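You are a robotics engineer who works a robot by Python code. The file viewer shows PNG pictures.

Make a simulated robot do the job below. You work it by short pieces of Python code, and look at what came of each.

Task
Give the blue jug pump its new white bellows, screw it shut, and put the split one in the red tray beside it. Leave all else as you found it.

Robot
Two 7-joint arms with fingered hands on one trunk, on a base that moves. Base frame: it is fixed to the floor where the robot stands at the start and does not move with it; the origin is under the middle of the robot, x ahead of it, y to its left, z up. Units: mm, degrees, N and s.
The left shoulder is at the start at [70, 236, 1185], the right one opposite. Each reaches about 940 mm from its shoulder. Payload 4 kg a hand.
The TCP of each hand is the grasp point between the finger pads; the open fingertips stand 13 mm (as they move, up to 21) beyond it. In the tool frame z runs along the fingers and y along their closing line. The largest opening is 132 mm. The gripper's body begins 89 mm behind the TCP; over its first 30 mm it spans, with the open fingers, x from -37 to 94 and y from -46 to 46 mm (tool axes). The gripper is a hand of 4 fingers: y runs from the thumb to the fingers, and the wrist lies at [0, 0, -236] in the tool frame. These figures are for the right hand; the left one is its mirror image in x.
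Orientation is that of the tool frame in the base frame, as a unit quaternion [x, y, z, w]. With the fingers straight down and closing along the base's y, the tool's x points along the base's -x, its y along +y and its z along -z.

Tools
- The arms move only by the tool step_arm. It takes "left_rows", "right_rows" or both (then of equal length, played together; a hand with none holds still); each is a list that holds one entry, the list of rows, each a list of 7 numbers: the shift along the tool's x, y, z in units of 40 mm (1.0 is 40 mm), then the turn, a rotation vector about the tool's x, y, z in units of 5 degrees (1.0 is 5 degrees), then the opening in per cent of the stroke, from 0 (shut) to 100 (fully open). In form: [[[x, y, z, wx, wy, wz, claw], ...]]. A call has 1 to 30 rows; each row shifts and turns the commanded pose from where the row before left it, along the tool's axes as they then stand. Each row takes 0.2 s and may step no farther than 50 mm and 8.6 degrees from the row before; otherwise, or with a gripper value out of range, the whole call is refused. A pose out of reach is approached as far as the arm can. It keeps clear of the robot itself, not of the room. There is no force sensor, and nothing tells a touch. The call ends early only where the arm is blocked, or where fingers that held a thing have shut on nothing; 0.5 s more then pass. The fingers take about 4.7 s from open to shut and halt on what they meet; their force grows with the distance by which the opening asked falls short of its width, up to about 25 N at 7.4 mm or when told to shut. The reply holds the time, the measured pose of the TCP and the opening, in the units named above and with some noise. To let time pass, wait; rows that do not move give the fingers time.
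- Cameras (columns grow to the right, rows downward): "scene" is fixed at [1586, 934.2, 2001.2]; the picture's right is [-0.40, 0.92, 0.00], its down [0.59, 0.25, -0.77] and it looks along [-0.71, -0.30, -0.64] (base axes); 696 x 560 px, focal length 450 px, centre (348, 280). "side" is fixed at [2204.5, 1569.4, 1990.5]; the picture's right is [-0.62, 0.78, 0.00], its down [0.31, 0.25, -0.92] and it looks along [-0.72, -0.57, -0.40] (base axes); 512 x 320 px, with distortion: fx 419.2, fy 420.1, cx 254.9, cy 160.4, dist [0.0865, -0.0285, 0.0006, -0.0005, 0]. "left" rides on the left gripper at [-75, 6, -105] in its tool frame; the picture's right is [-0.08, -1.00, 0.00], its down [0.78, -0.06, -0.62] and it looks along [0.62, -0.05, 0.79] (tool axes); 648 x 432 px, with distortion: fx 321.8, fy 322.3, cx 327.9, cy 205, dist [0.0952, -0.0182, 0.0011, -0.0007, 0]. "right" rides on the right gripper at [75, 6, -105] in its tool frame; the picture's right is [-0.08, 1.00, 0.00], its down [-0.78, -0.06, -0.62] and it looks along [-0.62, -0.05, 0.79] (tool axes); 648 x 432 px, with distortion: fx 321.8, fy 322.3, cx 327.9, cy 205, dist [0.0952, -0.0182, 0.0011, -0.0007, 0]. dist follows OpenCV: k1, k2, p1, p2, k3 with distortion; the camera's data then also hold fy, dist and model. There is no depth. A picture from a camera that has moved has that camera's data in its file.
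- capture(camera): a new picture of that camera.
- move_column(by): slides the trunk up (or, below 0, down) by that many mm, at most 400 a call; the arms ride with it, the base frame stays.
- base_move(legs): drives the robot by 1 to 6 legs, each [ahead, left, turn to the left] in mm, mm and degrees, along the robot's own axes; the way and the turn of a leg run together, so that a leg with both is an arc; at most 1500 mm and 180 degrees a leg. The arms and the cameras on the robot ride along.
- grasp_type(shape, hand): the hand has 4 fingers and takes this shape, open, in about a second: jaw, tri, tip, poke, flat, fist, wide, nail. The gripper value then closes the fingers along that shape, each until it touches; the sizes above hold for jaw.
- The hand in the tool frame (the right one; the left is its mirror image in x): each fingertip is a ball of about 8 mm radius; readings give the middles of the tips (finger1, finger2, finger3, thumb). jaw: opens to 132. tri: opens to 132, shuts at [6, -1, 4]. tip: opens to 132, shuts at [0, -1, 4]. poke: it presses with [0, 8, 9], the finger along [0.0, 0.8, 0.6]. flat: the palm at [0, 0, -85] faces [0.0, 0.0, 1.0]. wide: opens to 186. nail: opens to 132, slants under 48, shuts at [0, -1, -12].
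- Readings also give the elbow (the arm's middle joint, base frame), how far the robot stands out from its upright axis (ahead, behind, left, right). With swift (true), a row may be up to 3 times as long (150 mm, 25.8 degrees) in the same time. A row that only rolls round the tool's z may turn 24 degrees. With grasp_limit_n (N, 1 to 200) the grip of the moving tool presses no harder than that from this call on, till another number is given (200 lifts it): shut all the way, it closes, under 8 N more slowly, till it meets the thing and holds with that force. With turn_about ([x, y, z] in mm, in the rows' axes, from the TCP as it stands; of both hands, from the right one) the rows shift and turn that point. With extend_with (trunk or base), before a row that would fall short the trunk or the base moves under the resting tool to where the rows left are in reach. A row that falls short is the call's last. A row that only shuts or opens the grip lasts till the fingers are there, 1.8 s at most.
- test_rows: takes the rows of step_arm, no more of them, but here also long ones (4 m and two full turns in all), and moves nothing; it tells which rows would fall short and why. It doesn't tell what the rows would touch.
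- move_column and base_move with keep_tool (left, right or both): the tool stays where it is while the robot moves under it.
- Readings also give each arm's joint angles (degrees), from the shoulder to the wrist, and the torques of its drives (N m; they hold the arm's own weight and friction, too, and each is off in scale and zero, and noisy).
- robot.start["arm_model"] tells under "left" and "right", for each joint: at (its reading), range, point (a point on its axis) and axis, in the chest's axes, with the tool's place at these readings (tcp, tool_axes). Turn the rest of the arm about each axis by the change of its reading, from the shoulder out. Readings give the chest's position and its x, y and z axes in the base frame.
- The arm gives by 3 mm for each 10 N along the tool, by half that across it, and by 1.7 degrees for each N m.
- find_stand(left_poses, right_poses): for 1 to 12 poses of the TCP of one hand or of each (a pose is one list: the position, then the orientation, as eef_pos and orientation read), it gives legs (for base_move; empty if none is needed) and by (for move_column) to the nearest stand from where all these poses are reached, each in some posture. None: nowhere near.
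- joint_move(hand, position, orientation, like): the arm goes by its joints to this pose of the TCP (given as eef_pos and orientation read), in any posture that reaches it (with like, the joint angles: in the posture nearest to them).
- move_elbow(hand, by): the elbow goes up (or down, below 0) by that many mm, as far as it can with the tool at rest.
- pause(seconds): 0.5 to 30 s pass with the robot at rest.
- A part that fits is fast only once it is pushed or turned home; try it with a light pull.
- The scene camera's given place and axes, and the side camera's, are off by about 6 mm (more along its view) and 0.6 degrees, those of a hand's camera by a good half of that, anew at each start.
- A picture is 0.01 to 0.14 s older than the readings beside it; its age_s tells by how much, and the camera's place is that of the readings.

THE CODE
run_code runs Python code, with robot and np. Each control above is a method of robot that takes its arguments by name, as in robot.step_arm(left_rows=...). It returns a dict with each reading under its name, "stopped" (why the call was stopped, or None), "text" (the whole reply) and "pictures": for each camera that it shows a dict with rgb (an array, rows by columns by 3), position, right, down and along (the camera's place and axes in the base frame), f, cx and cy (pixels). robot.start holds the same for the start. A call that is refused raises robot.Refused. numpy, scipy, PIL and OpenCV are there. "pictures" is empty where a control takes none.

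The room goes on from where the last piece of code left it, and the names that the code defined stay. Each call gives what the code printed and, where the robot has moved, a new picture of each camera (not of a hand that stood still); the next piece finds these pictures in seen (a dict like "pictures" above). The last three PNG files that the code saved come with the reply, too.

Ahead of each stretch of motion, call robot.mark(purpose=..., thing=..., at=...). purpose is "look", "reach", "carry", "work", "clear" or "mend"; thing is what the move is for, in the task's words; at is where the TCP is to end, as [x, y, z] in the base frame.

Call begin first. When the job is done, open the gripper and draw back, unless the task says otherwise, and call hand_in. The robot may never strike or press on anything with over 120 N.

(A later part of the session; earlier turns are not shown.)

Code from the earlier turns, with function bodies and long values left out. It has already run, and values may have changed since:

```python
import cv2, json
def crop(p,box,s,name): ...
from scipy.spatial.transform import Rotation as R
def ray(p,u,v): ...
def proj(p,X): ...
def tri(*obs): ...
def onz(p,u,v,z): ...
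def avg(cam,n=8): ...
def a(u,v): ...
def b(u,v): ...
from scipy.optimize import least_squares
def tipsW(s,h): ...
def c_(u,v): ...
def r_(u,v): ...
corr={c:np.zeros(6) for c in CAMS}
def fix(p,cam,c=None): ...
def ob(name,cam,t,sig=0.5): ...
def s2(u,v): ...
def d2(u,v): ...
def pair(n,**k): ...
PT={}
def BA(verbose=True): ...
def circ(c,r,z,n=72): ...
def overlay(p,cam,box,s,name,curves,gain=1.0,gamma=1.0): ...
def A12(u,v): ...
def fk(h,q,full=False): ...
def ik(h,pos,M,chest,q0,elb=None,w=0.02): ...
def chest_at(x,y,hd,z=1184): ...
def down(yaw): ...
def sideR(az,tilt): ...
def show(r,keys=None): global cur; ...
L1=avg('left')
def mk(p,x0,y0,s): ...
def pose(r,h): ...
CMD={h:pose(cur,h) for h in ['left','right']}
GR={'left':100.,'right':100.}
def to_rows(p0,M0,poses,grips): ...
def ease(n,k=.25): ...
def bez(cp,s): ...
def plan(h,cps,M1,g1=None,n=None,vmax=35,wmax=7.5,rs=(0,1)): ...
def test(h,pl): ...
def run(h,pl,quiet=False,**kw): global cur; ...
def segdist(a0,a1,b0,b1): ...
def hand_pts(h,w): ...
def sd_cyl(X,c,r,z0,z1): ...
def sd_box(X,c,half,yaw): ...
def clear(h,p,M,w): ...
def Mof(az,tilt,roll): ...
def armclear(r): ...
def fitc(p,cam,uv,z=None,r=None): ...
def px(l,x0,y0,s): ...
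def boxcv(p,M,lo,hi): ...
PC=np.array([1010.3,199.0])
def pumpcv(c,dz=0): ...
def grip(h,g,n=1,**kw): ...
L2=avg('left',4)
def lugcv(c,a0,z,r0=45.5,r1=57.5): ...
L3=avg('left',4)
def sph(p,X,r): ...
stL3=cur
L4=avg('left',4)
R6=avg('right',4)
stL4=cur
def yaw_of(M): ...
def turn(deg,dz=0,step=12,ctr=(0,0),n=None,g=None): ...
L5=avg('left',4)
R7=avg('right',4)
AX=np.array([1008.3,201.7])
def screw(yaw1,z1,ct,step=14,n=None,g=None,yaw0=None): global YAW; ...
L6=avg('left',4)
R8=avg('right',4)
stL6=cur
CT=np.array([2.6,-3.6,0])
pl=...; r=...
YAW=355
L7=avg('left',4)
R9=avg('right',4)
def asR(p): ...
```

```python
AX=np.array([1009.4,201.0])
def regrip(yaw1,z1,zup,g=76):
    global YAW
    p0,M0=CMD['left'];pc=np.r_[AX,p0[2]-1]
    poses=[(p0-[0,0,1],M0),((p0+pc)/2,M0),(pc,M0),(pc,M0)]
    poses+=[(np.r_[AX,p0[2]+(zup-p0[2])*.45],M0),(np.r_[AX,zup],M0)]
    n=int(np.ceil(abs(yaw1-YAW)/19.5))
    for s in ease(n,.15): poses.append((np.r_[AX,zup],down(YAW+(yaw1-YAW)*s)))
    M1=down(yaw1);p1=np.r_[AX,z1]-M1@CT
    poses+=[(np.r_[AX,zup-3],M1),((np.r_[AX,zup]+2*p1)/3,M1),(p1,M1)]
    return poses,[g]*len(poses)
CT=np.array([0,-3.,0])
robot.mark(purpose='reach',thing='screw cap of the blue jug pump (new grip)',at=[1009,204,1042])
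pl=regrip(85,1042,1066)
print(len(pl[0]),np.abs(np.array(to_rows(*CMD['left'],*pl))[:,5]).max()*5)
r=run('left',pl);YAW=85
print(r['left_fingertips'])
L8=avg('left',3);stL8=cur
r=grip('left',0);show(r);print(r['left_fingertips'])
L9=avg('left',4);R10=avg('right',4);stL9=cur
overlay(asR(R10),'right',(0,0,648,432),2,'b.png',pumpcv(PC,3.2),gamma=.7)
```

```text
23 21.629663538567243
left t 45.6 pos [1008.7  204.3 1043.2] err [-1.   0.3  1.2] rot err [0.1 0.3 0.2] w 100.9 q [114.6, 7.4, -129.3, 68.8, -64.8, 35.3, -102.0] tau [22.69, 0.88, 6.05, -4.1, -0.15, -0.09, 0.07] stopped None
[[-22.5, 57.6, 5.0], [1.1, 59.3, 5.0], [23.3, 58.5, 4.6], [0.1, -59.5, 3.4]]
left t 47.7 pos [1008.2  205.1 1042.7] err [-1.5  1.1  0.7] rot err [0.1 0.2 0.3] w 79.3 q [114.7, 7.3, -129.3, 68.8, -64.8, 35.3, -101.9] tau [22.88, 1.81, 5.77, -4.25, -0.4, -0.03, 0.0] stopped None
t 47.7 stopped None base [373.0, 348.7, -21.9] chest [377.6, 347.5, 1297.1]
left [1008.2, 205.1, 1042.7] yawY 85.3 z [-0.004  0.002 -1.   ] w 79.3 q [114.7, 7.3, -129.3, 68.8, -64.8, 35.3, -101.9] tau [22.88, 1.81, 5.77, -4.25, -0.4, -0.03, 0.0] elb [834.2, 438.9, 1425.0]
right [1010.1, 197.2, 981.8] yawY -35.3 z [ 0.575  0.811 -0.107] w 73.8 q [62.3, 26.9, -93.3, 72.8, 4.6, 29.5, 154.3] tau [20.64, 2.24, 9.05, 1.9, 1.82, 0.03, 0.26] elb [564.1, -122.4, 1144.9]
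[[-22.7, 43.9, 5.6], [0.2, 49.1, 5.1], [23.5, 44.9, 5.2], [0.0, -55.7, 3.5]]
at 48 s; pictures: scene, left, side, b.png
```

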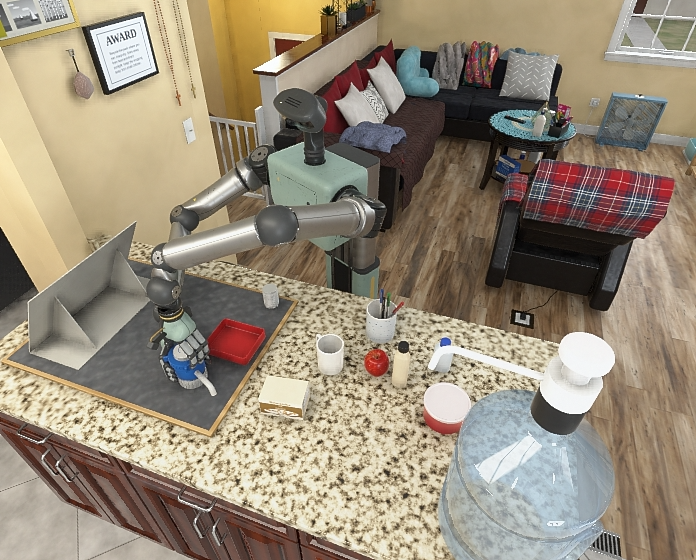

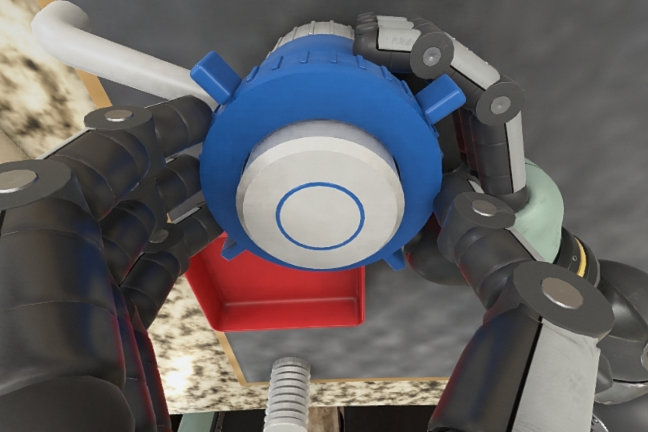

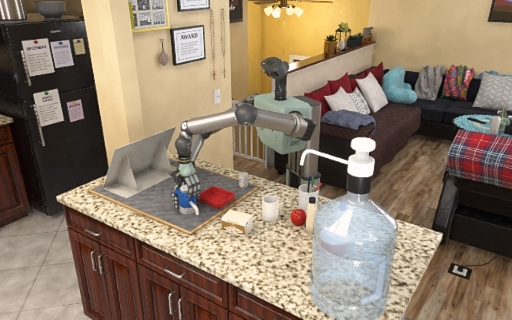

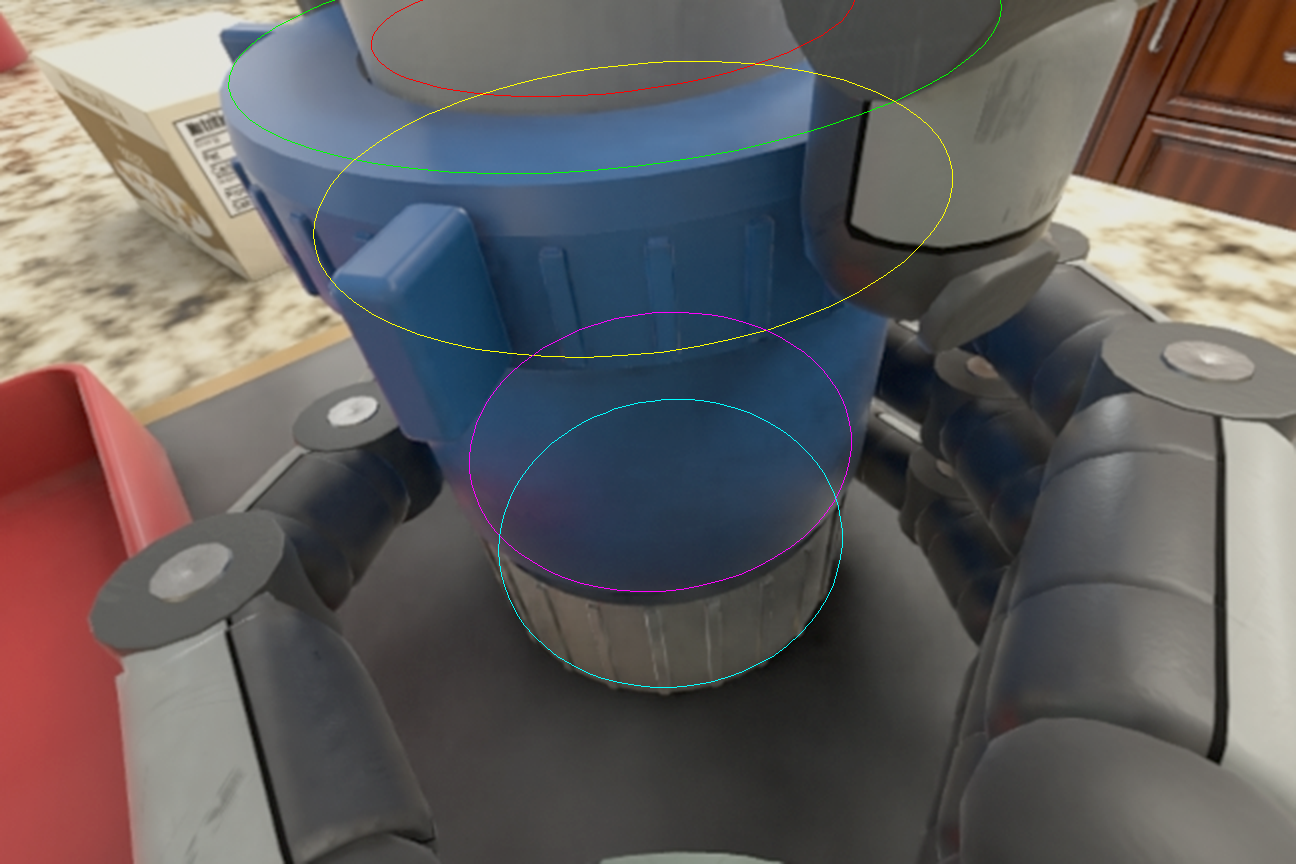

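```python
CT=np.array([0.3,-3.,0])
robot.mark(purpose='work',thing='screw cap of the blue jug pump (unscrew)',at=[1009,201,1048])
r=run('left',screw(220,1046.5,CT,step=12));YAW=220;show(r);print(r['left_fingertips'])
L10=avg('left',4);R11=avg('right',4);stL10=cur
overlay(asR(R11),'right',(0,0,648,432),2,'b.png',pumpcv(PC,4.5),gamma=.7)
```

```text
left t 50.8 pos [1006.3  198.7 1044.9] err [-0.6 -0.6 -1.6] rot err [0.2 0.2 0. ] w 79.2 q [109.8, 8.9, -118.7, 64.9, -75.2, 28.2, 26.8] tau [26.73, 0.93, 7.99, -4.94, -0.09, -0.44, 0.11] stopped None
t 50.8 stopped None base [373.0, 348.8, -21.9] chest [377.6, 348.5, 1299.1]
left [1006.3, 198.7, 1044.9] yawY -140.0 z [-0.003  0.004 -1.   ] w 79.2 q [109.8, 8.9, -118.7, 64.9, -75.2, 28.2, 26.8] tau [26.73, 0.93, 7.99, -4.94, -0.09, -0.44, 0.11] elb [844.1, 440.4, 1402.7]
right [1012.9, 199.0, 981.7] yawY -35.4 z [ 0.576  0.811 -0.104] w 73.6 q [62.4, 26.9, -93.3, 72.7, 4.5, 29.7, 154.4] tau [18.8, 2.41, 7.11, 2.17, 0.89, 0.24, 0.24] elb [563.7, -119.9, 1147.6]
[[-22.7, 43.9, 5.6], [0.2, 49.1, 5.1], [23.5, 44.9, 5.2], [0.0, -55.7, 3.5]]
at 51 s; pictures: scene, left, side, b.png
```

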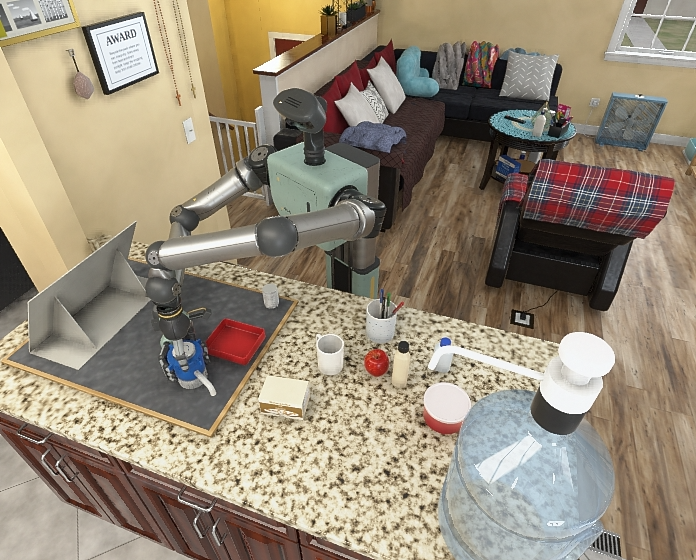

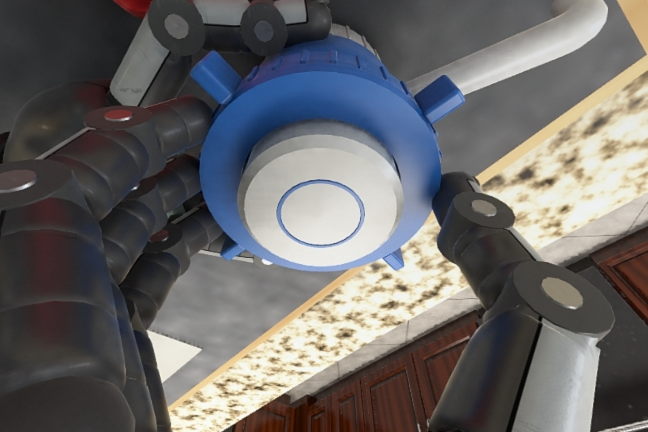

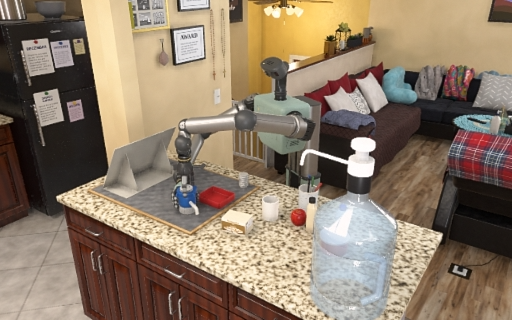

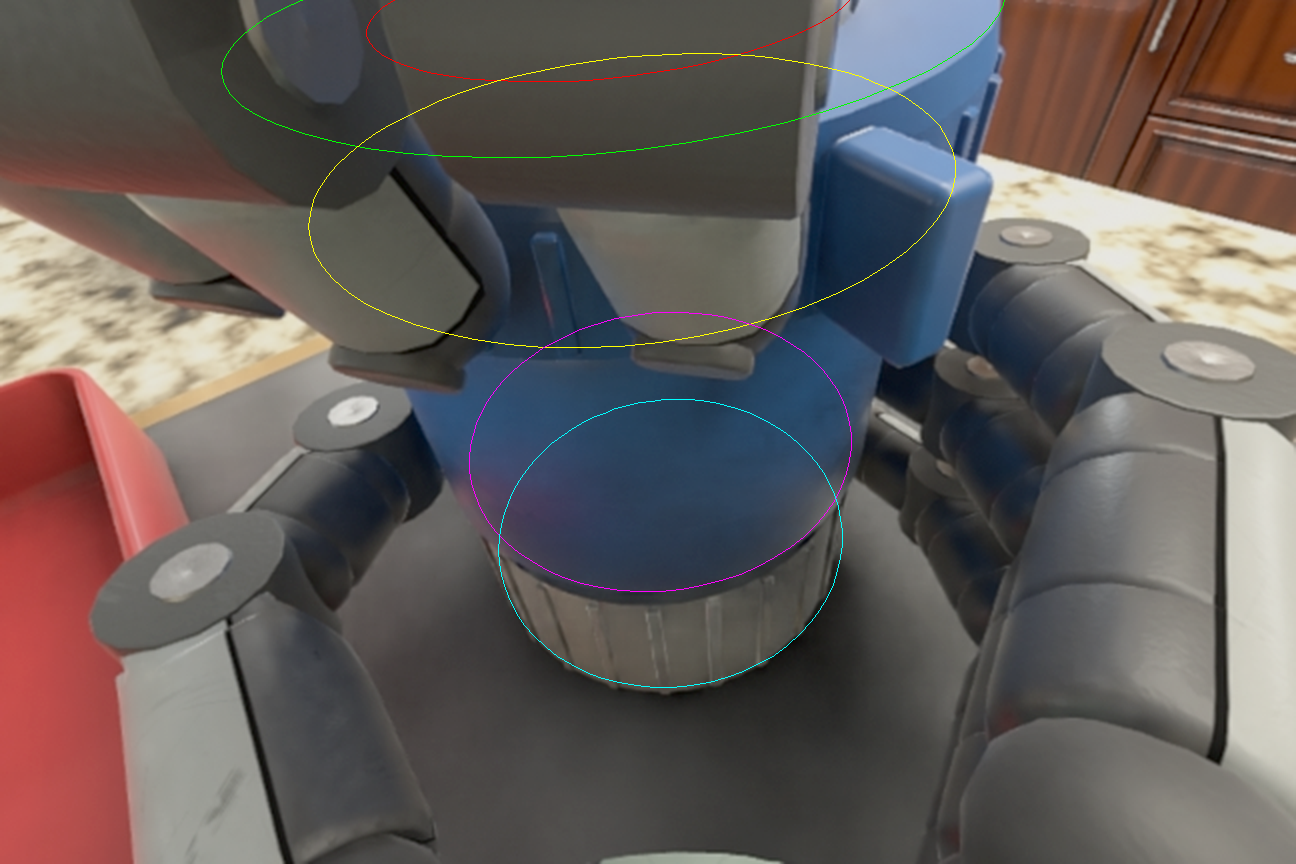

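```python
r=run('left',screw(358,1047.8,CT,step=12));YAW=358;show(r);print(r['left_fingertips'])
L11=avg('left',4);R12=avg('right',4);stL11=cur
overlay(asR(R12),'right',(0,0,648,432),2,'b.png',pumpcv(PC,5.8),gamma=.7)
```

```text
left t 53.9 pos [1012.4  201.3 1048.2] err [0.  0.7 0.4] rot err [-0.3  0.3 -0.1] w 79.1 q [108.3, 9.3, -115.9, 62.4, -77.8, 26.6, 161.7] tau [27.46, 1.67, 7.86, -5.08, -0.14, -0.52, 0.07] stopped None
t 53.9 stopped None base [373.0, 348.8, -21.9] chest [377.9, 347.6, 1298.3]
left [1012.4, 201.3, 1048.2] yawY -2.1 z [-0.006 -0.006 -1.   ] w 79.1 q [108.3, 9.3, -115.9, 62.4, -77.8, 26.6, 161.7] tau [27.46, 1.67, 7.86, -5.08, -0.14, -0.52, 0.07] elb [845.4, 444.3, 1394.6]
right [1012.7, 199.5, 982.0] yawY -35.1 z [ 0.572  0.814 -0.104] w 73.9 q [62.5, 26.9, -93.3, 72.9, 4.4, 29.5, 154.4] tau [18.54, 2.55, 6.49, 1.51, 0.64, 0.11, 0.29] elb [564.3, -121.7, 1148.3]
[[-22.7, 43.9, 5.6], [0.2, 49.1, 5.1], [23.5, 44.9, 5.2], [0.0, -55.7, 3.5]]
at 54 s; pictures: scene, left, side, b.png
```

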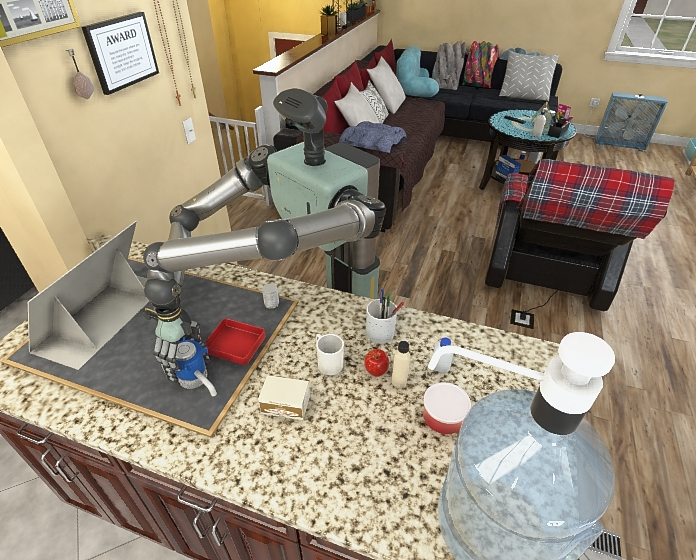

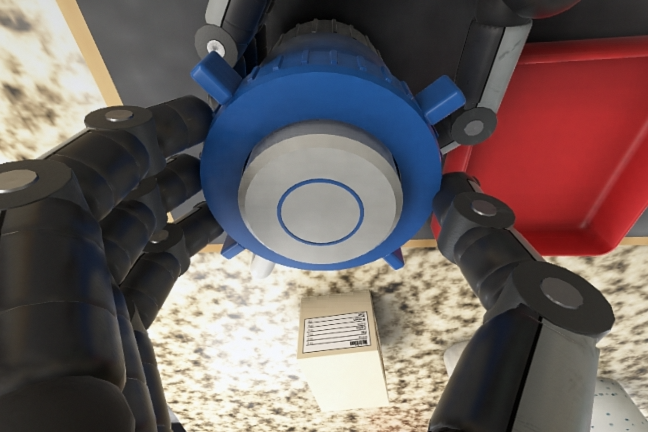

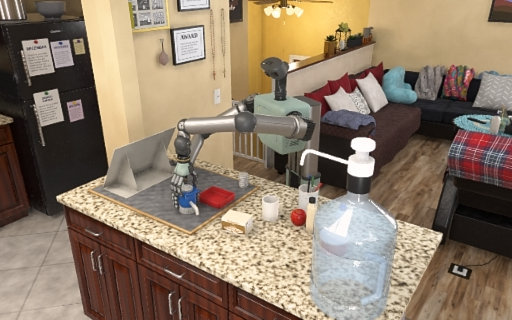

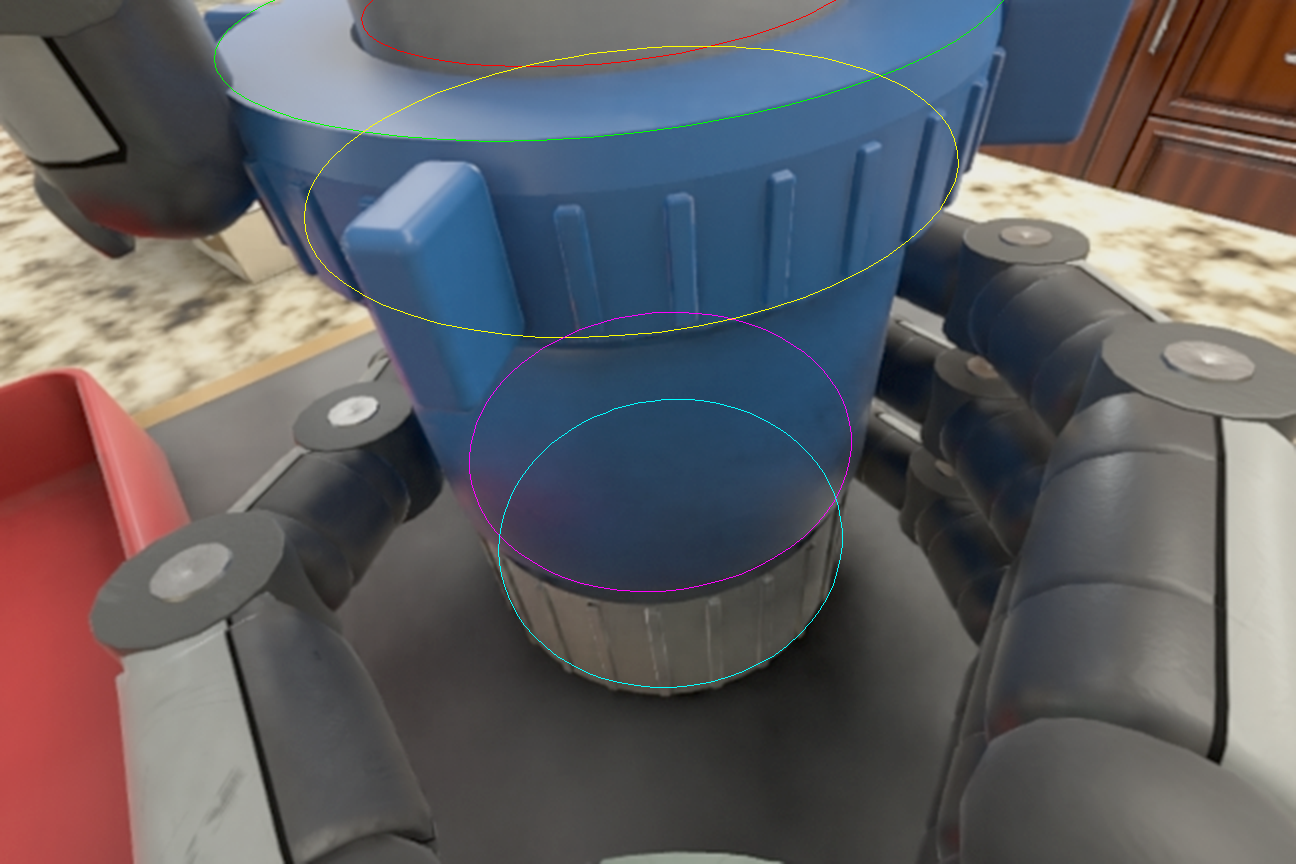

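```python
AX=np.array([1009.0,200.9]);CT=np.array([0,-3.,0])
robot.mark(purpose='reach',thing='screw cap of the blue jug pump (new grip)',at=[1009,204,1044])
pl=regrip(88,1044,1068)
pl[0][0]=(pl[0][0][0]-[0,0,1],pl[0][0][1])
r=run('left',pl);YAW=88
r=grip('left',0);show(r);print(r['left_fingertips'])
L12=avg('left',3);R13=avg('right',3);stL12=cur
ft=np.array(r['left_fingertips'])
if 46<ft[1,1]<52 and abs(ft[0,1]-ft[2,1])<4 and -58<ft[3,1]<-52:
    robot.mark(purpose='work',thing='screw cap of the blue jug pump (unscrew)',at=[1007,199,1049])
    r=run('left',screw(228,1048.6,CT,step=12));YAW=228;show(r);print(r['left_fingertips'])
    L13=avg('left',4);R14=avg('right',4);stL13=cur
    overlay(asR(R14),'right',(0,0,648,432),2,'b.png',pumpcv(PC,7.2),gamma=.7)
```

```text
left t 58.8 pos [1007.7  202.8 1044.7] err [-1.4 -1.1  0.7] rot err [-0.1  0.  -0.3] w 100.8 q [114.4, 8.0, -128.0, 69.1, -65.7, 34.3, -99.7] tau [23.17, 1.23, 6.22, -4.29, 0.02, -0.11, 0.09] stopped None
left t 60.8 pos [1007.6  202.6 1045.2] err [-1.5 -1.3  1.2] rot err [-0.1  0.  -0.3] w 79.1 q [114.4, 7.9, -128.0, 69.1, -65.7, 34.4, -99.7] tau [23.12, 1.65, 5.87, -4.21, -0.21, -0.25, 0.08] stopped None
t 60.8 stopped None base [373.0, 348.8, -21.9] chest [377.8, 347.8, 1299.4]
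left [1007.6, 202.6, 1045.2] yawY 87.7 z [-0.    -0.002 -1.   ] w 79.1 q [114.4, 7.9, -128.0, 69.1, -65.7, 34.4, -99.7] tau [23.12, 1.65, 5.87, -4.21, -0.21, -0.25, 0.08] elb [835.4, 443.3, 1425.3]
right [1011.3, 198.9, 981.0] yawY -35.1 z [ 0.572  0.814 -0.107] w 73.9 q [62.3, 26.8, -93.3, 72.7, 4.5, 29.7, 154.4] tau [21.32, 1.42, 8.85, 1.86, 1.6, 0.24, 0.28] elb [564.5, -121.3, 1145.2]
[[-23.3, 45.2, 4.5], [0.4, 50.6, 5.0], [23.2, 43.7, 3.8], [-0.4, -56.3, 2.7]]
left t 64.1 pos [1006.1  199.9 1050.2] err [-0.9  1.2  1.6] rot err [ 0.   0.  -0.1] w 78.6 q [111.0, 8.7, -120.2, 65.5, -73.8, 29.7, 35.6] tau [23.35, 0.6, 6.07, -3.77, -0.39, 0.04, 0.02] stopped None
t 64.1 stopped None base [373.0, 348.8, -21.9] chest [377.8, 347.7, 1299.0]
left [1006.1, 199.9, 1050.2] yawY -132.1 z [ 0. -0. -1.] w 78.6 q [111.0, 8.7, -120.2, 65.5, -73.8, 29.7, 35.6] tau [23.35, 0.6, 6.07, -3.77, -0.39, 0.04, 0.02] elb [841.7, 444.7, 1407.5]
right [1011.3, 198.6, 981.0] yawY -35.1 z [ 0.572  0.814 -0.107] w 73.9 q [62.3, 26.9, -93.3, 72.8, 4.5, 29.6, 154.4] tau [20.73, 1.38, 8.62, 1.64, 1.55, 0.14, 0.2] elb [564.5, -121.3, 1145.2]
[[-23.3, 45.2, 4.5], [0.4, 50.6, 5.0], [23.2, 43.7, 3.8], [-0.4, -56.3, 2.7]]
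at 64 s; pictures: scene, left, side, b.png
```

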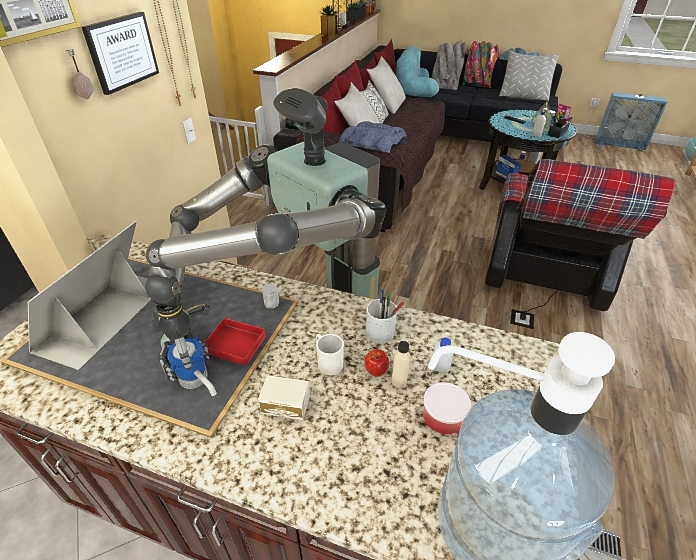

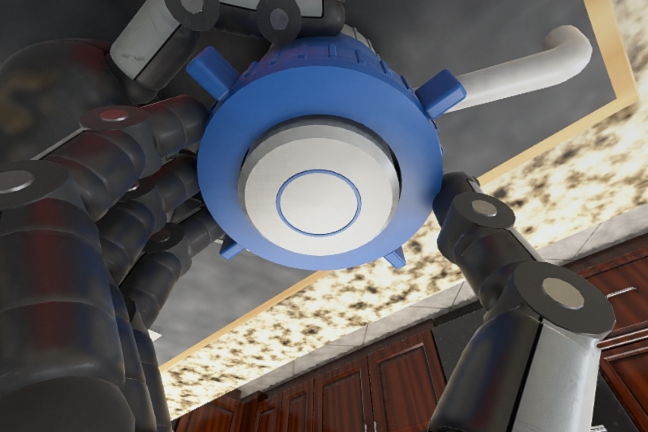

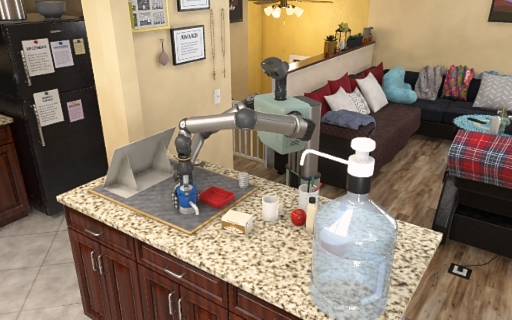

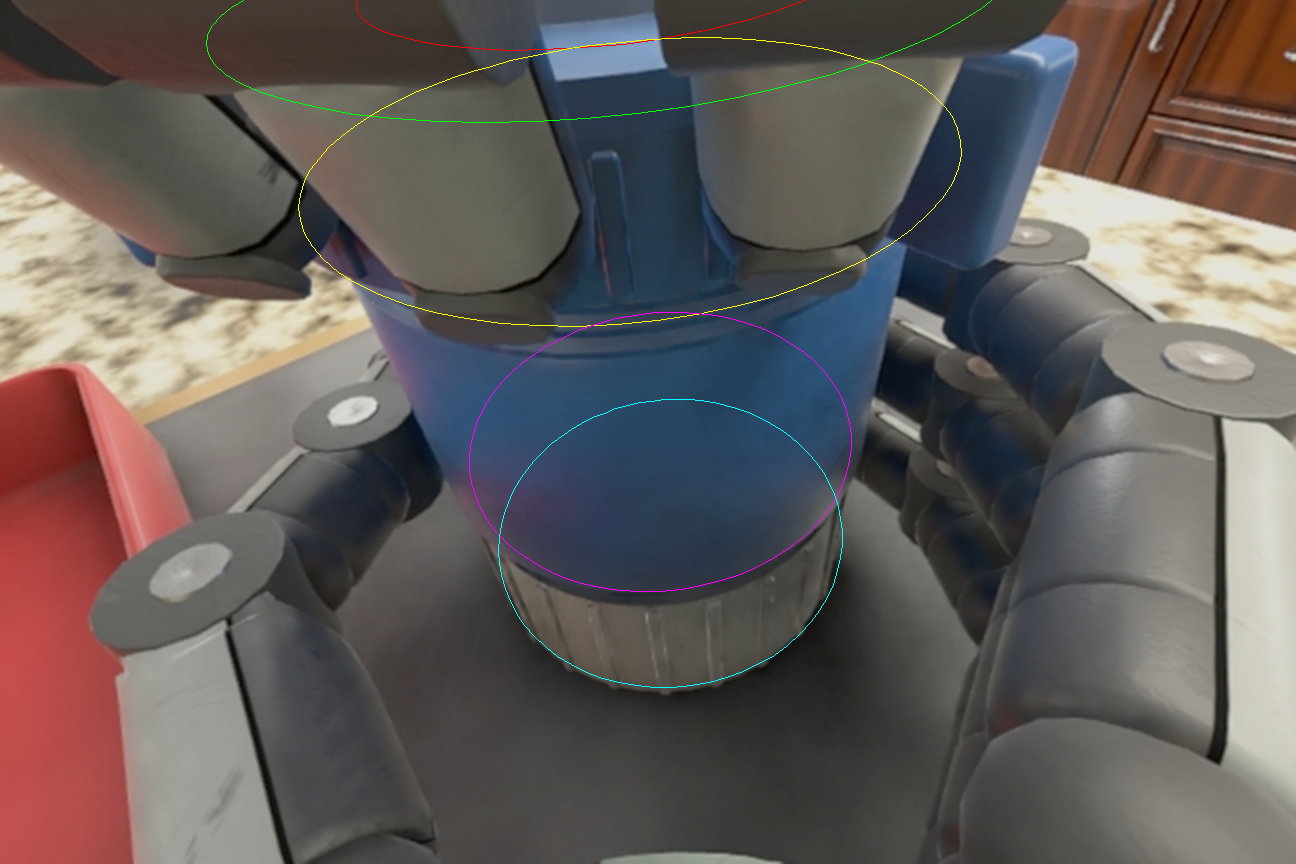

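```python
robot.mark(purpose='carry',thing='screw cap of the blue jug pump',at=[1007,199,1095])
p,M=CMD['left'];FREE=(p.copy(),M.copy())
r=run('left',plan('left',[p+[0,0,42]],M,n=7));show(r)
L14=avg('left',4);R15=avg('right',4);stL14=cur
S3=avg('scene',4);D3=avg('side',4)
crop(S3,(150,315,230,405),10,'a.png')
overlay(asR(R15),'right',(0,0,648,432),2,'b.png',[],gamma=.7)
```

```text
left t 65.8 pos [1006.1  199.6 1091.6] err [-0.9  0.9  1. ] rot err [ 0.   0.  -0.1] w 78.6 q [116.5, 7.2, -123.7, 65.1, -73.8, 36.1, 35.3] tau [23.45, 1.09, 6.11, -4.75, -0.07, 0.09, 0.01] stopped None
t 65.8 stopped None base [373.0, 348.8, -21.9] chest [377.5, 347.7, 1298.7]
left [1006.1, 199.6, 1091.6] yawY -132.1 z [ 0. -0. -1.] w 78.6 q [116.5, 7.2, -123.7, 65.1, -73.8, 36.1, 35.3] tau [23.45, 1.09, 6.11, -4.75, -0.07, 0.09, 0.01] elb [823.8, 439.4, 1436.1]
right [1011.3, 198.6, 981.0] yawY -35.3 z [ 0.574  0.812 -0.108] w 73.9 q [62.4, 26.9, -93.3, 72.8, 4.5, 29.6, 154.4] tau [20.54, 1.03, 8.84, 1.87, 1.72, 0.25, 0.25] elb [564.5, -121.3, 1145.2]
at 66 s; pictures: scene, left, side, a.png, b.png
```

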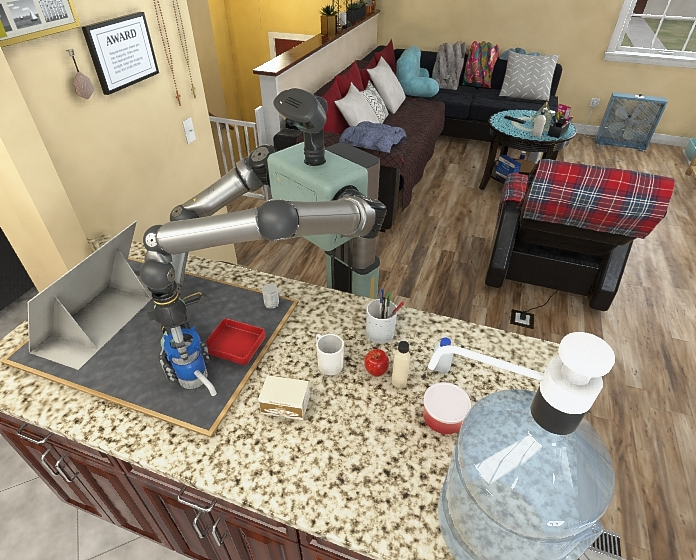

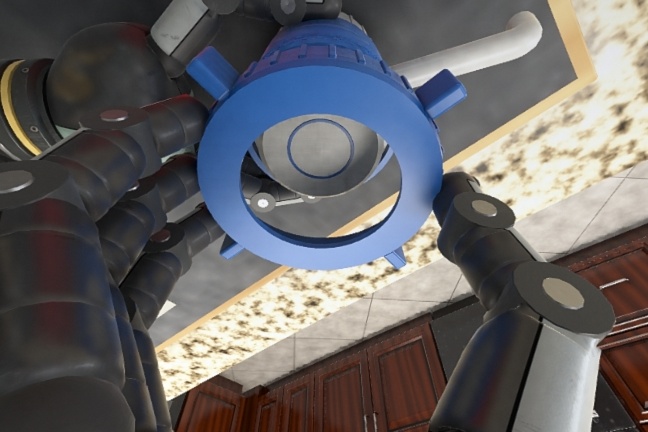

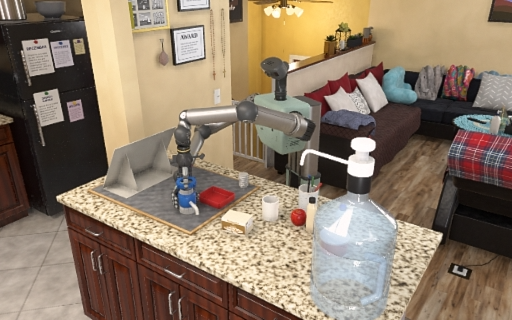

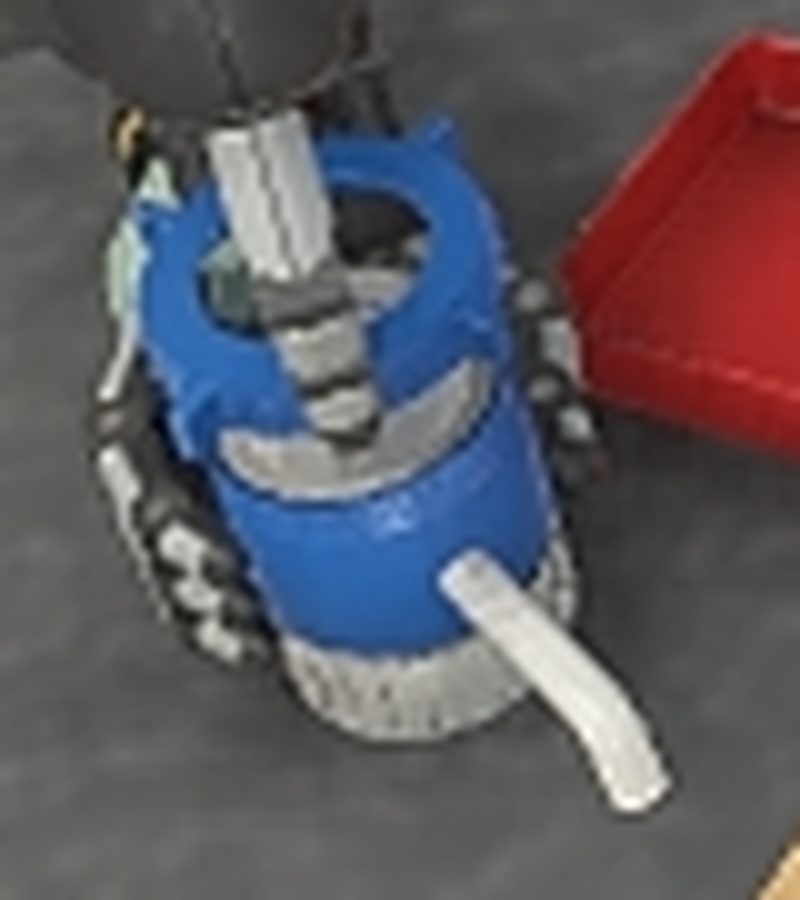

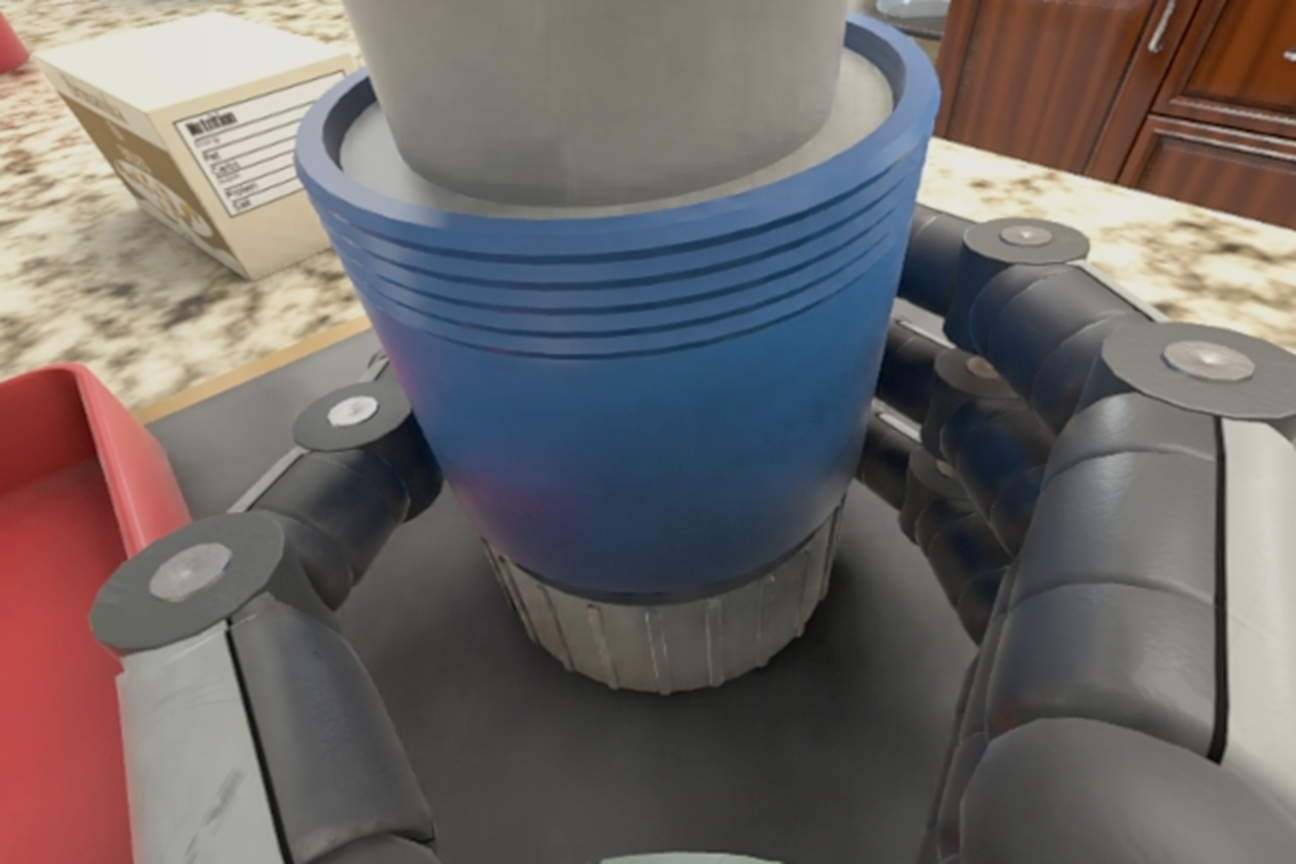

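```python
import time
LP=[L1,L2,L3,L4,L5,L6,L7,L9,L10,L11,L12,L13,L14]
xs=np.arange(450,1400,1.0);ys=np.arange(-250,900,1.0)
GX,GY=np.meshgrid(xs,ys)
def ortho(p,cam,z):
    q=fix(p,cam);X=np.c_[GX.ravel(),GY.ravel(),np.full(GX.size,z)]
    rel=X-q['position'];dep=rel@q['along'];okk=dep>0.55*np.linalg.norm(rel,axis=1)
    uv=proj(q,X).astype(np.float32);uv[~okk]=-10
    return cv2.remap(p['rgb'],uv[:,0].reshape(GX.shape),uv[:,1].reshape(GX.shape),cv2.INTER_CUBIC)
matpoly=np.array([[570,335],[1150,375],[1200,-390],[620,-430]])-[450,-250]
mask=np.full(GX.shape,255,np.uint8);cv2.fillPoly(mask,[matpoly.astype(np.int32)],0)
sift=cv2.SIFT_create(contrastThreshold=.03);F=[]
for p in LP:
    o=cv2.cvtColor(ortho(p,'left',925),cv2.COLOR_RGB2GRAY);k,d=sift.detectAndCompute(cv2.GaussianBlur(o,(0,0),1.2),mask)
    F.append((np.array([x.pt for x in k])+[450,-250],d))
MT=[]
bf=cv2.BFMatcher()
for i in range(len(LP)):
    for j in range(i+1,len(LP)):
        ms=[m for m,n_ in bf.knnMatch(F[i][1],F[j][1],k=2) if m.distance<.7*n_.distance and np.linalg.norm(F[i][0][m.queryIdx]-F[j][0][m.trainIdx])<20]
        ms=sorted(ms,key=lambda m:m.distance)[:50]
        if len(ms)>5:
            A_=np.c_[F[i][0][[m.queryIdx for m in ms]],np.full(len(ms),925)];B_=np.c_[F[j][0][[m.trainIdx for m in ms]],np.full(len(ms),925)]
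            MT.append((i,j,proj(fix(LP[i],'left'),A_),proj(fix(LP[j],'left'),B_)))
print([(i,j,len(a_)) for i,j,a_,b_ in MT])
def norm_uv(p,uv):
    K=np.array([[p['f'],0,p['cx']],[0,p['fy'],p['cy']],[0,0,1]]);n=cv2.undistortPoints(np.array(uv,float)[:,None],K,np.array(p['dist']))[:,0];return np.c_[n,np.ones(len(n))]
MN=[(i,j,norm_uv(L1,a_),norm_uv(L1,b_)) for i,j,a_,b_ in MT]
def hit(q,n,z):
    d=n@np.array([q['right'],q['down'],q['along']]);return q['position'][:2]+d[:,:2]*((z-q['position'][2])/d[:,2:])
def res(x):
    qs=[fix(p,'left',x[:6]+x[7+6*i:13+6*i]) for i,p in enumerate(LP)]
    r=[x[:6]/[3,3,4,.4,.4,.4],[(x[6]-925)/5],x[7:]/np.tile([1,1,1,.15,.15,.15],len(LP))]
    for i,j,a_,b_ in MN: r.append((hit(qs[i],a_,x[6])-hit(qs[j],b_,x[6])).ravel()/.7)
    return np.concatenate(r)
sol=least_squares(res,np.r_[corr['left'],925,np.zeros(6*len(LP))],loss='soft_l1',f_scale=2)
sd=np.sqrt(np.diag(np.linalg.inv(sol.jac.T@sol.jac)))
print(sol.x[:7].round(2),sd[:7].round(2),np.median(np.abs(sol.fun)))
print(sol.x[7:].reshape(-1,6).round(2))
for Lx,sx in [(L3,stL3),(L4,stL4),(L6,stL6),(L9,stL9),(L12,stL12),(L14,stL14)]:
    p,M=pose(sx,'left');print((M.T@(Lx['position']-p)).round(1),(M.T@(fix(Lx,'left',sol.x[:6])['position']-p)).round(1))
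```

```text
[(0, 1, 50), (0, 2, 50), (0, 3, 50), (0, 4, 50), (0, 6, 50), (0, 7, 50), (0, 9, 50), (0, 10, 50), (1, 2, 50), (1, 3, 50), (1, 4, 50), (1, 6, 50), (1, 7, 50), (1, 9, 50), (1, 10, 49), (1, 12, 6), (2, 3, 50), (2, 4, 50), (2, 6, 50), (2, 7, 13), (2, 9, 50), (2, 10, 10), (3, 4, 49), (3, 6, 50), (3, 7, 9), (3, 9, 50), (3, 10, 14), (4, 7, 50), (4, 10, 50), (5, 6, 7), (5, 8, 50), (5, 11, 50), (5, 12, 50), (6, 9, 50), (7, 10, 50), (8, 11, 50), (8, 12, 50), (11, 12, 50)]
[ 5.0100e+00  1.5800e+00  2.2400e+00 -1.0000e-02  3.5000e-01 -2.3000e-01
  9.2498e+02] [0.57 1.86 2.46 0.05 0.18 0.22 3.08] 0.1439274707997486
[[ 4.67 -3.2   1.03 -0.06 -0.05  0.  ]
 [-0.09 -0.61  1.76  0.05  0.07 -0.01]
 [-0.53  0.01 -0.29  0.07  0.02 -0.04]
 [ 0.56 -0.37 -0.16 -0.04  0.03 -0.01]
 [-0.32  1.16 -1.54  0.08 -0.03 -0.08]
 [-0.36  0.27  0.01 -0.    0.01  0.05]
 [-0.37  1.6   0.45 -0.06 -0.02  0.01]
 [-0.14  0.74 -0.97 -0.12  0.03 -0.08]
 [-0.41  0.22  0.07 -0.01  0.05  0.03]
 [-0.11 -0.63 -0.38 -0.09 -0.04  0.12]
 [-0.84  0.45  0.55  0.   -0.06 -0.09]
 [ 0.54  0.12  0.05  0.07 -0.08  0.03]
 [ 0.6  -0.63 -0.3   0.1   0.12  0.03]]
[ -73.2    4.7 -104.3] [ -71.    -0.5 -103.5]
[ -73.8    5.8 -104.4] [ -71.6    0.6 -103.6]
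[ -75.1    6.3 -104.1] [ -72.9    1.1 -103.3]
[ -74.2    4.1 -104. ] [ -72.    -1.1 -103.2]
[ -74.     5.9 -104.4] [ -71.8    0.7 -103.6]
[ -73.2    6.7 -103.7] [ -71.     1.5 -102.9]
at 66 s; pictures: none, as the robot has not moved
```

```python
corr['left']=sol.x[:6].copy()
def edgefit(p,cam,c,z,r,fixed='z',angs=None,pol=0,srch=3.,ch=None,it=3,line=False):
    # fit a horizontal circle to image edges; returns x,y,z,r
    q=fix(p,cam);img=p['rgb'].astype(np.float32);img=img.mean(2) if ch is None else img@np.array(ch,np.float32)
    angs=np.radians(np.arange(0,360,5) if angs is None else angs);c=np.array(c[:2],float)
    for k in range(it):
        ds=np.linspace(-srch,srch,61);uv=[]
        for t in angs:
            X=np.c_[c[0]+(r+ds)*np.cos(t),c[1]+(r+ds)*np.sin(t),np.full(61,z)];u=proj(q,X).astype(np.float32)
            if u.min()<1 or u[:,0].max()>img.shape[1]-2 or u[:,1].max()>img.shape[0]-2: continue
            v=cv2.remap(img,u[None,:,0],u[None,:,1],cv2.INTER_CUBIC)[0];v=np.convolve(np.pad(v,2,'edge'),np.ones(5)/5,'valid')
            g=-v if line else np.gradient(v);g=g if line else (np.abs(g) if pol==0 else pol*g)
            uv.append(u[np.argmax(g)])
        n=np.array([ray(q,*u)[1] for u in uv]);o=q['position']
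        def f(x):
            zz,rr=(z,x[2]) if fixed=='z' else (x[2],r)
            return np.linalg.norm(o[:2]+n[:,:2]*((zz-o[2])/n[:,2:])-x[:2],axis=1)-rr
        s=least_squares(f,[*c,r if fixed=='z' else z],loss='cauchy',f_scale=.25)
        c=s.x[:2]
        if fixed=='z': r=s.x[2]
        else: z=s.x[2]
        srch=max(1.2,srch*.6)
    return np.array([*c,z,r]).round(2),round(float(np.median(np.abs(s.fun))),2)
for nm,Lx in [('L2',L2),('L3',L3),('L4',L4),('L5',L5),('L6',L6),('L7',L7),('L9',L9),('L10',L10),('L11',L11),('L12',L12),('L13',L13),('L14',L14)]:
    e=edgefit(Lx,'left',[1008.5,201.5],1058,15.2,line=True,srch=5)[0]
    print(nm,e,edgefit(Lx,'left',e,e[2],15.2,fixed='r',line=True))
for Lx,sx in [(L4,stL4),(L12,stL12),(L13,stL13),(L14,stL14)]:
    p,M=pose(sx,'left');e=edgefit(Lx,'left',p+M@CT,p[2]+1,45.5,fixed='r',angs=yaw_of(M)+90+np.r_[-30:31:4,145:216:4,60:75:4,-75:-59:4,105:125:4,-125:-104:4]);print('ring',e,(M.T@(e[0][:3]-p)).round(1))
nb=PT['newtop']
overlay(L9,'left',(240,340,340,432),8,'a.png',[circ(nb,24,934),circ(nb,25,1005)])
RING=np.array([712,100.])
Mr_=down(228);pr_=np.r_[RING,954]-Mr_@CT
p,M=CMD['left']
pl=plan('left',[p+[0,0,45],[880,190,1140],pr_+[0,0,130],pr_+[0,0,8]],Mr_,vmax=28);test('left',pl)
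C=(np.array(cur['chest position']),np.array(cur['chest axes']).T)
def rclear(p,M,w):
    ptsR=fk('right',cur['right_joint angles'],True)[2]@C[1].T+C[0]
    pr,Mr=pose(cur,'right');HR=hand_pts('right',80);B=np.vstack([np.c_[HR[24:,:3]@Mr.T+pr,HR[24:,3]],np.c_[np.linspace(ptsR[3],ptsR[4],20),np.full(20,48)]])
    H=hand_pts('left',w);X=H[:,:3]@M.T+p
    return round((np.linalg.norm(X[:,None]-B[None,:,:3],axis=2)-H[:,3:]-B[None,:,3]).min())
for p,M in pl[0]: print(p.round(),rclear(p,M,100),clear('left',p,M,100))
```

```text
L2 [1007.    200.81 1058.     15.03] (array([1006.58,  201.43, 1055.03,   15.2 ]), 0.04)
L3 [1005.84  201.85 1058.     15.21] (array([1005.87,  201.75, 1058.13,   15.2 ]), 0.09)
L4 [1006.53  202.92 1058.     15.43] (array([1006.99,  201.94, 1059.16,   15.2 ]), 0.1)
L5 [1006.27  198.32 1058.     15.09] (array([1005.98,  198.4 , 1057.63,   15.2 ]), 0.23)
L6 [1008.37  199.8  1058.     15.38] (array([1007.95,  200.63, 1059.02,   15.2 ]), 0.1)
L7 [1005.93  203.   1058.     15.26] (array([1005.93,  202.68, 1058.35,   15.2 ]), 0.11)
L9 [1005.47  200.85 1058.     15.05] (array([1004.58,  200.87, 1057.01,   15.2 ]), 0.19)
L10 [1010.38  198.74 1058.     15.4 ] (array([1009.73,  199.46, 1059.17,   15.2 ]), 0.12)
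L11 [1007.79  206.11 1058.     15.47] (array([1007.82,  204.76, 1059.63,   15.2 ]), 0.12)
L12 [1004.86  199.53 1058.     15.32] (array([1005.42,  199.54, 1058.68,   15.2 ]), 0.19)
L13 [1008.14  199.22 1058.     15.2 ] (array([1008.12,  199.24, 1058.02,   15.2 ]), 0.15)
L14 [1008.78  198.39 1058.     15.29] (array([1008.41,  198.71, 1058.89,   15.2 ]), 0.1)
ring (array([1009.67,  198.07, 1036.77,   45.5 ]), 0.5) [ 0.2 -3.5  1.4]
ring (array([1009.04,  199.03, 1044.98,   45.5 ]), 0.4) [-1.6 -3.5  0.2]
ring (array([1007.38,  200.66, 1051.89,   45.5 ]), 0.05) [ 0.4 -1.4 -1.7]
ring (array([1008.2 ,  199.73, 1093.43,   45.5 ]), 0.09) [ 1.5 -1.5 -1.8]
every row is in reach
left fingertips at the last pose, as now bent (base frame): [[662.0, 79.0, 958.0], [676.0, 60.0, 958.0], [697.0, 49.0, 958.0], [747.0, 139.0, 960.0]]
[1006.  199. 1098.] 10 {'body': 27, 'lugs': 40, 'tray': 118, 'mat': 147}
[ 998.  198. 1108.] 13 {'body': 35, 'lugs': 50, 'tray': 126, 'mat': 157}
[ 981.  195. 1116.] 16 {'body': 42, 'lugs': 58, 'tray': 133, 'mat': 165}
[ 956.  190. 1120.] 25 {'body': 46, 'lugs': 62, 'tray': 137, 'mat': 169}
[ 930.  183. 1121.] 40 {'body': 47, 'lugs': 63, 'tray': 138, 'mat': 170}
[ 904.  176. 1118.] 59 {'body': 51, 'lugs': 61, 'tray': 136, 'mat': 167}
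[ 878.  168. 1114.] 75 {'body': 61, 'lugs': 64, 'tray': 130, 'mat': 163}
[ 853.  159. 1107.] 81 {'body': 76, 'lugs': 73, 'tray': 123, 'mat': 156}
[ 829.  150. 1099.] 76 {'body': 94, 'lugs': 87, 'tray': 115, 'mat': 148}
[ 806.  141. 1088.] 65 {'body': 115, 'lugs': 104, 'tray': 104, 'mat': 137}
[ 783.  132. 1076.] 57 {'body': 136, 'lugs': 122, 'tray': 92, 'mat': 125}
[ 762.  123. 1061.] 52 {'body': 156, 'lugs': 142, 'tray': 77, 'mat': 110}
[ 743.  114. 1043.] 49 {'body': 176, 'lugs': 160, 'tray': 60, 'mat': 92}
[ 728.  107. 1022.] 49 {'body': 193, 'lugs': 177, 'tray': 45, 'mat': 71}
[ 717.  101. 1000.] 50 {'body': 204, 'lugs': 188, 'tray': 36, 'mat': 49}
[712.  99. 982.] 49 {'body': 210, 'lugs': 194, 'tray': 34, 'mat': 31}
[710.  98. 969.] 49 {'body': 211, 'lugs': 197, 'tray': 35, 'mat': 18}
[710.  98. 962.] 49 {'body': 212, 'lugs': 198, 'tray': 34, 'mat': 11}
at 66 s; pictures: scene, side, a.png
```

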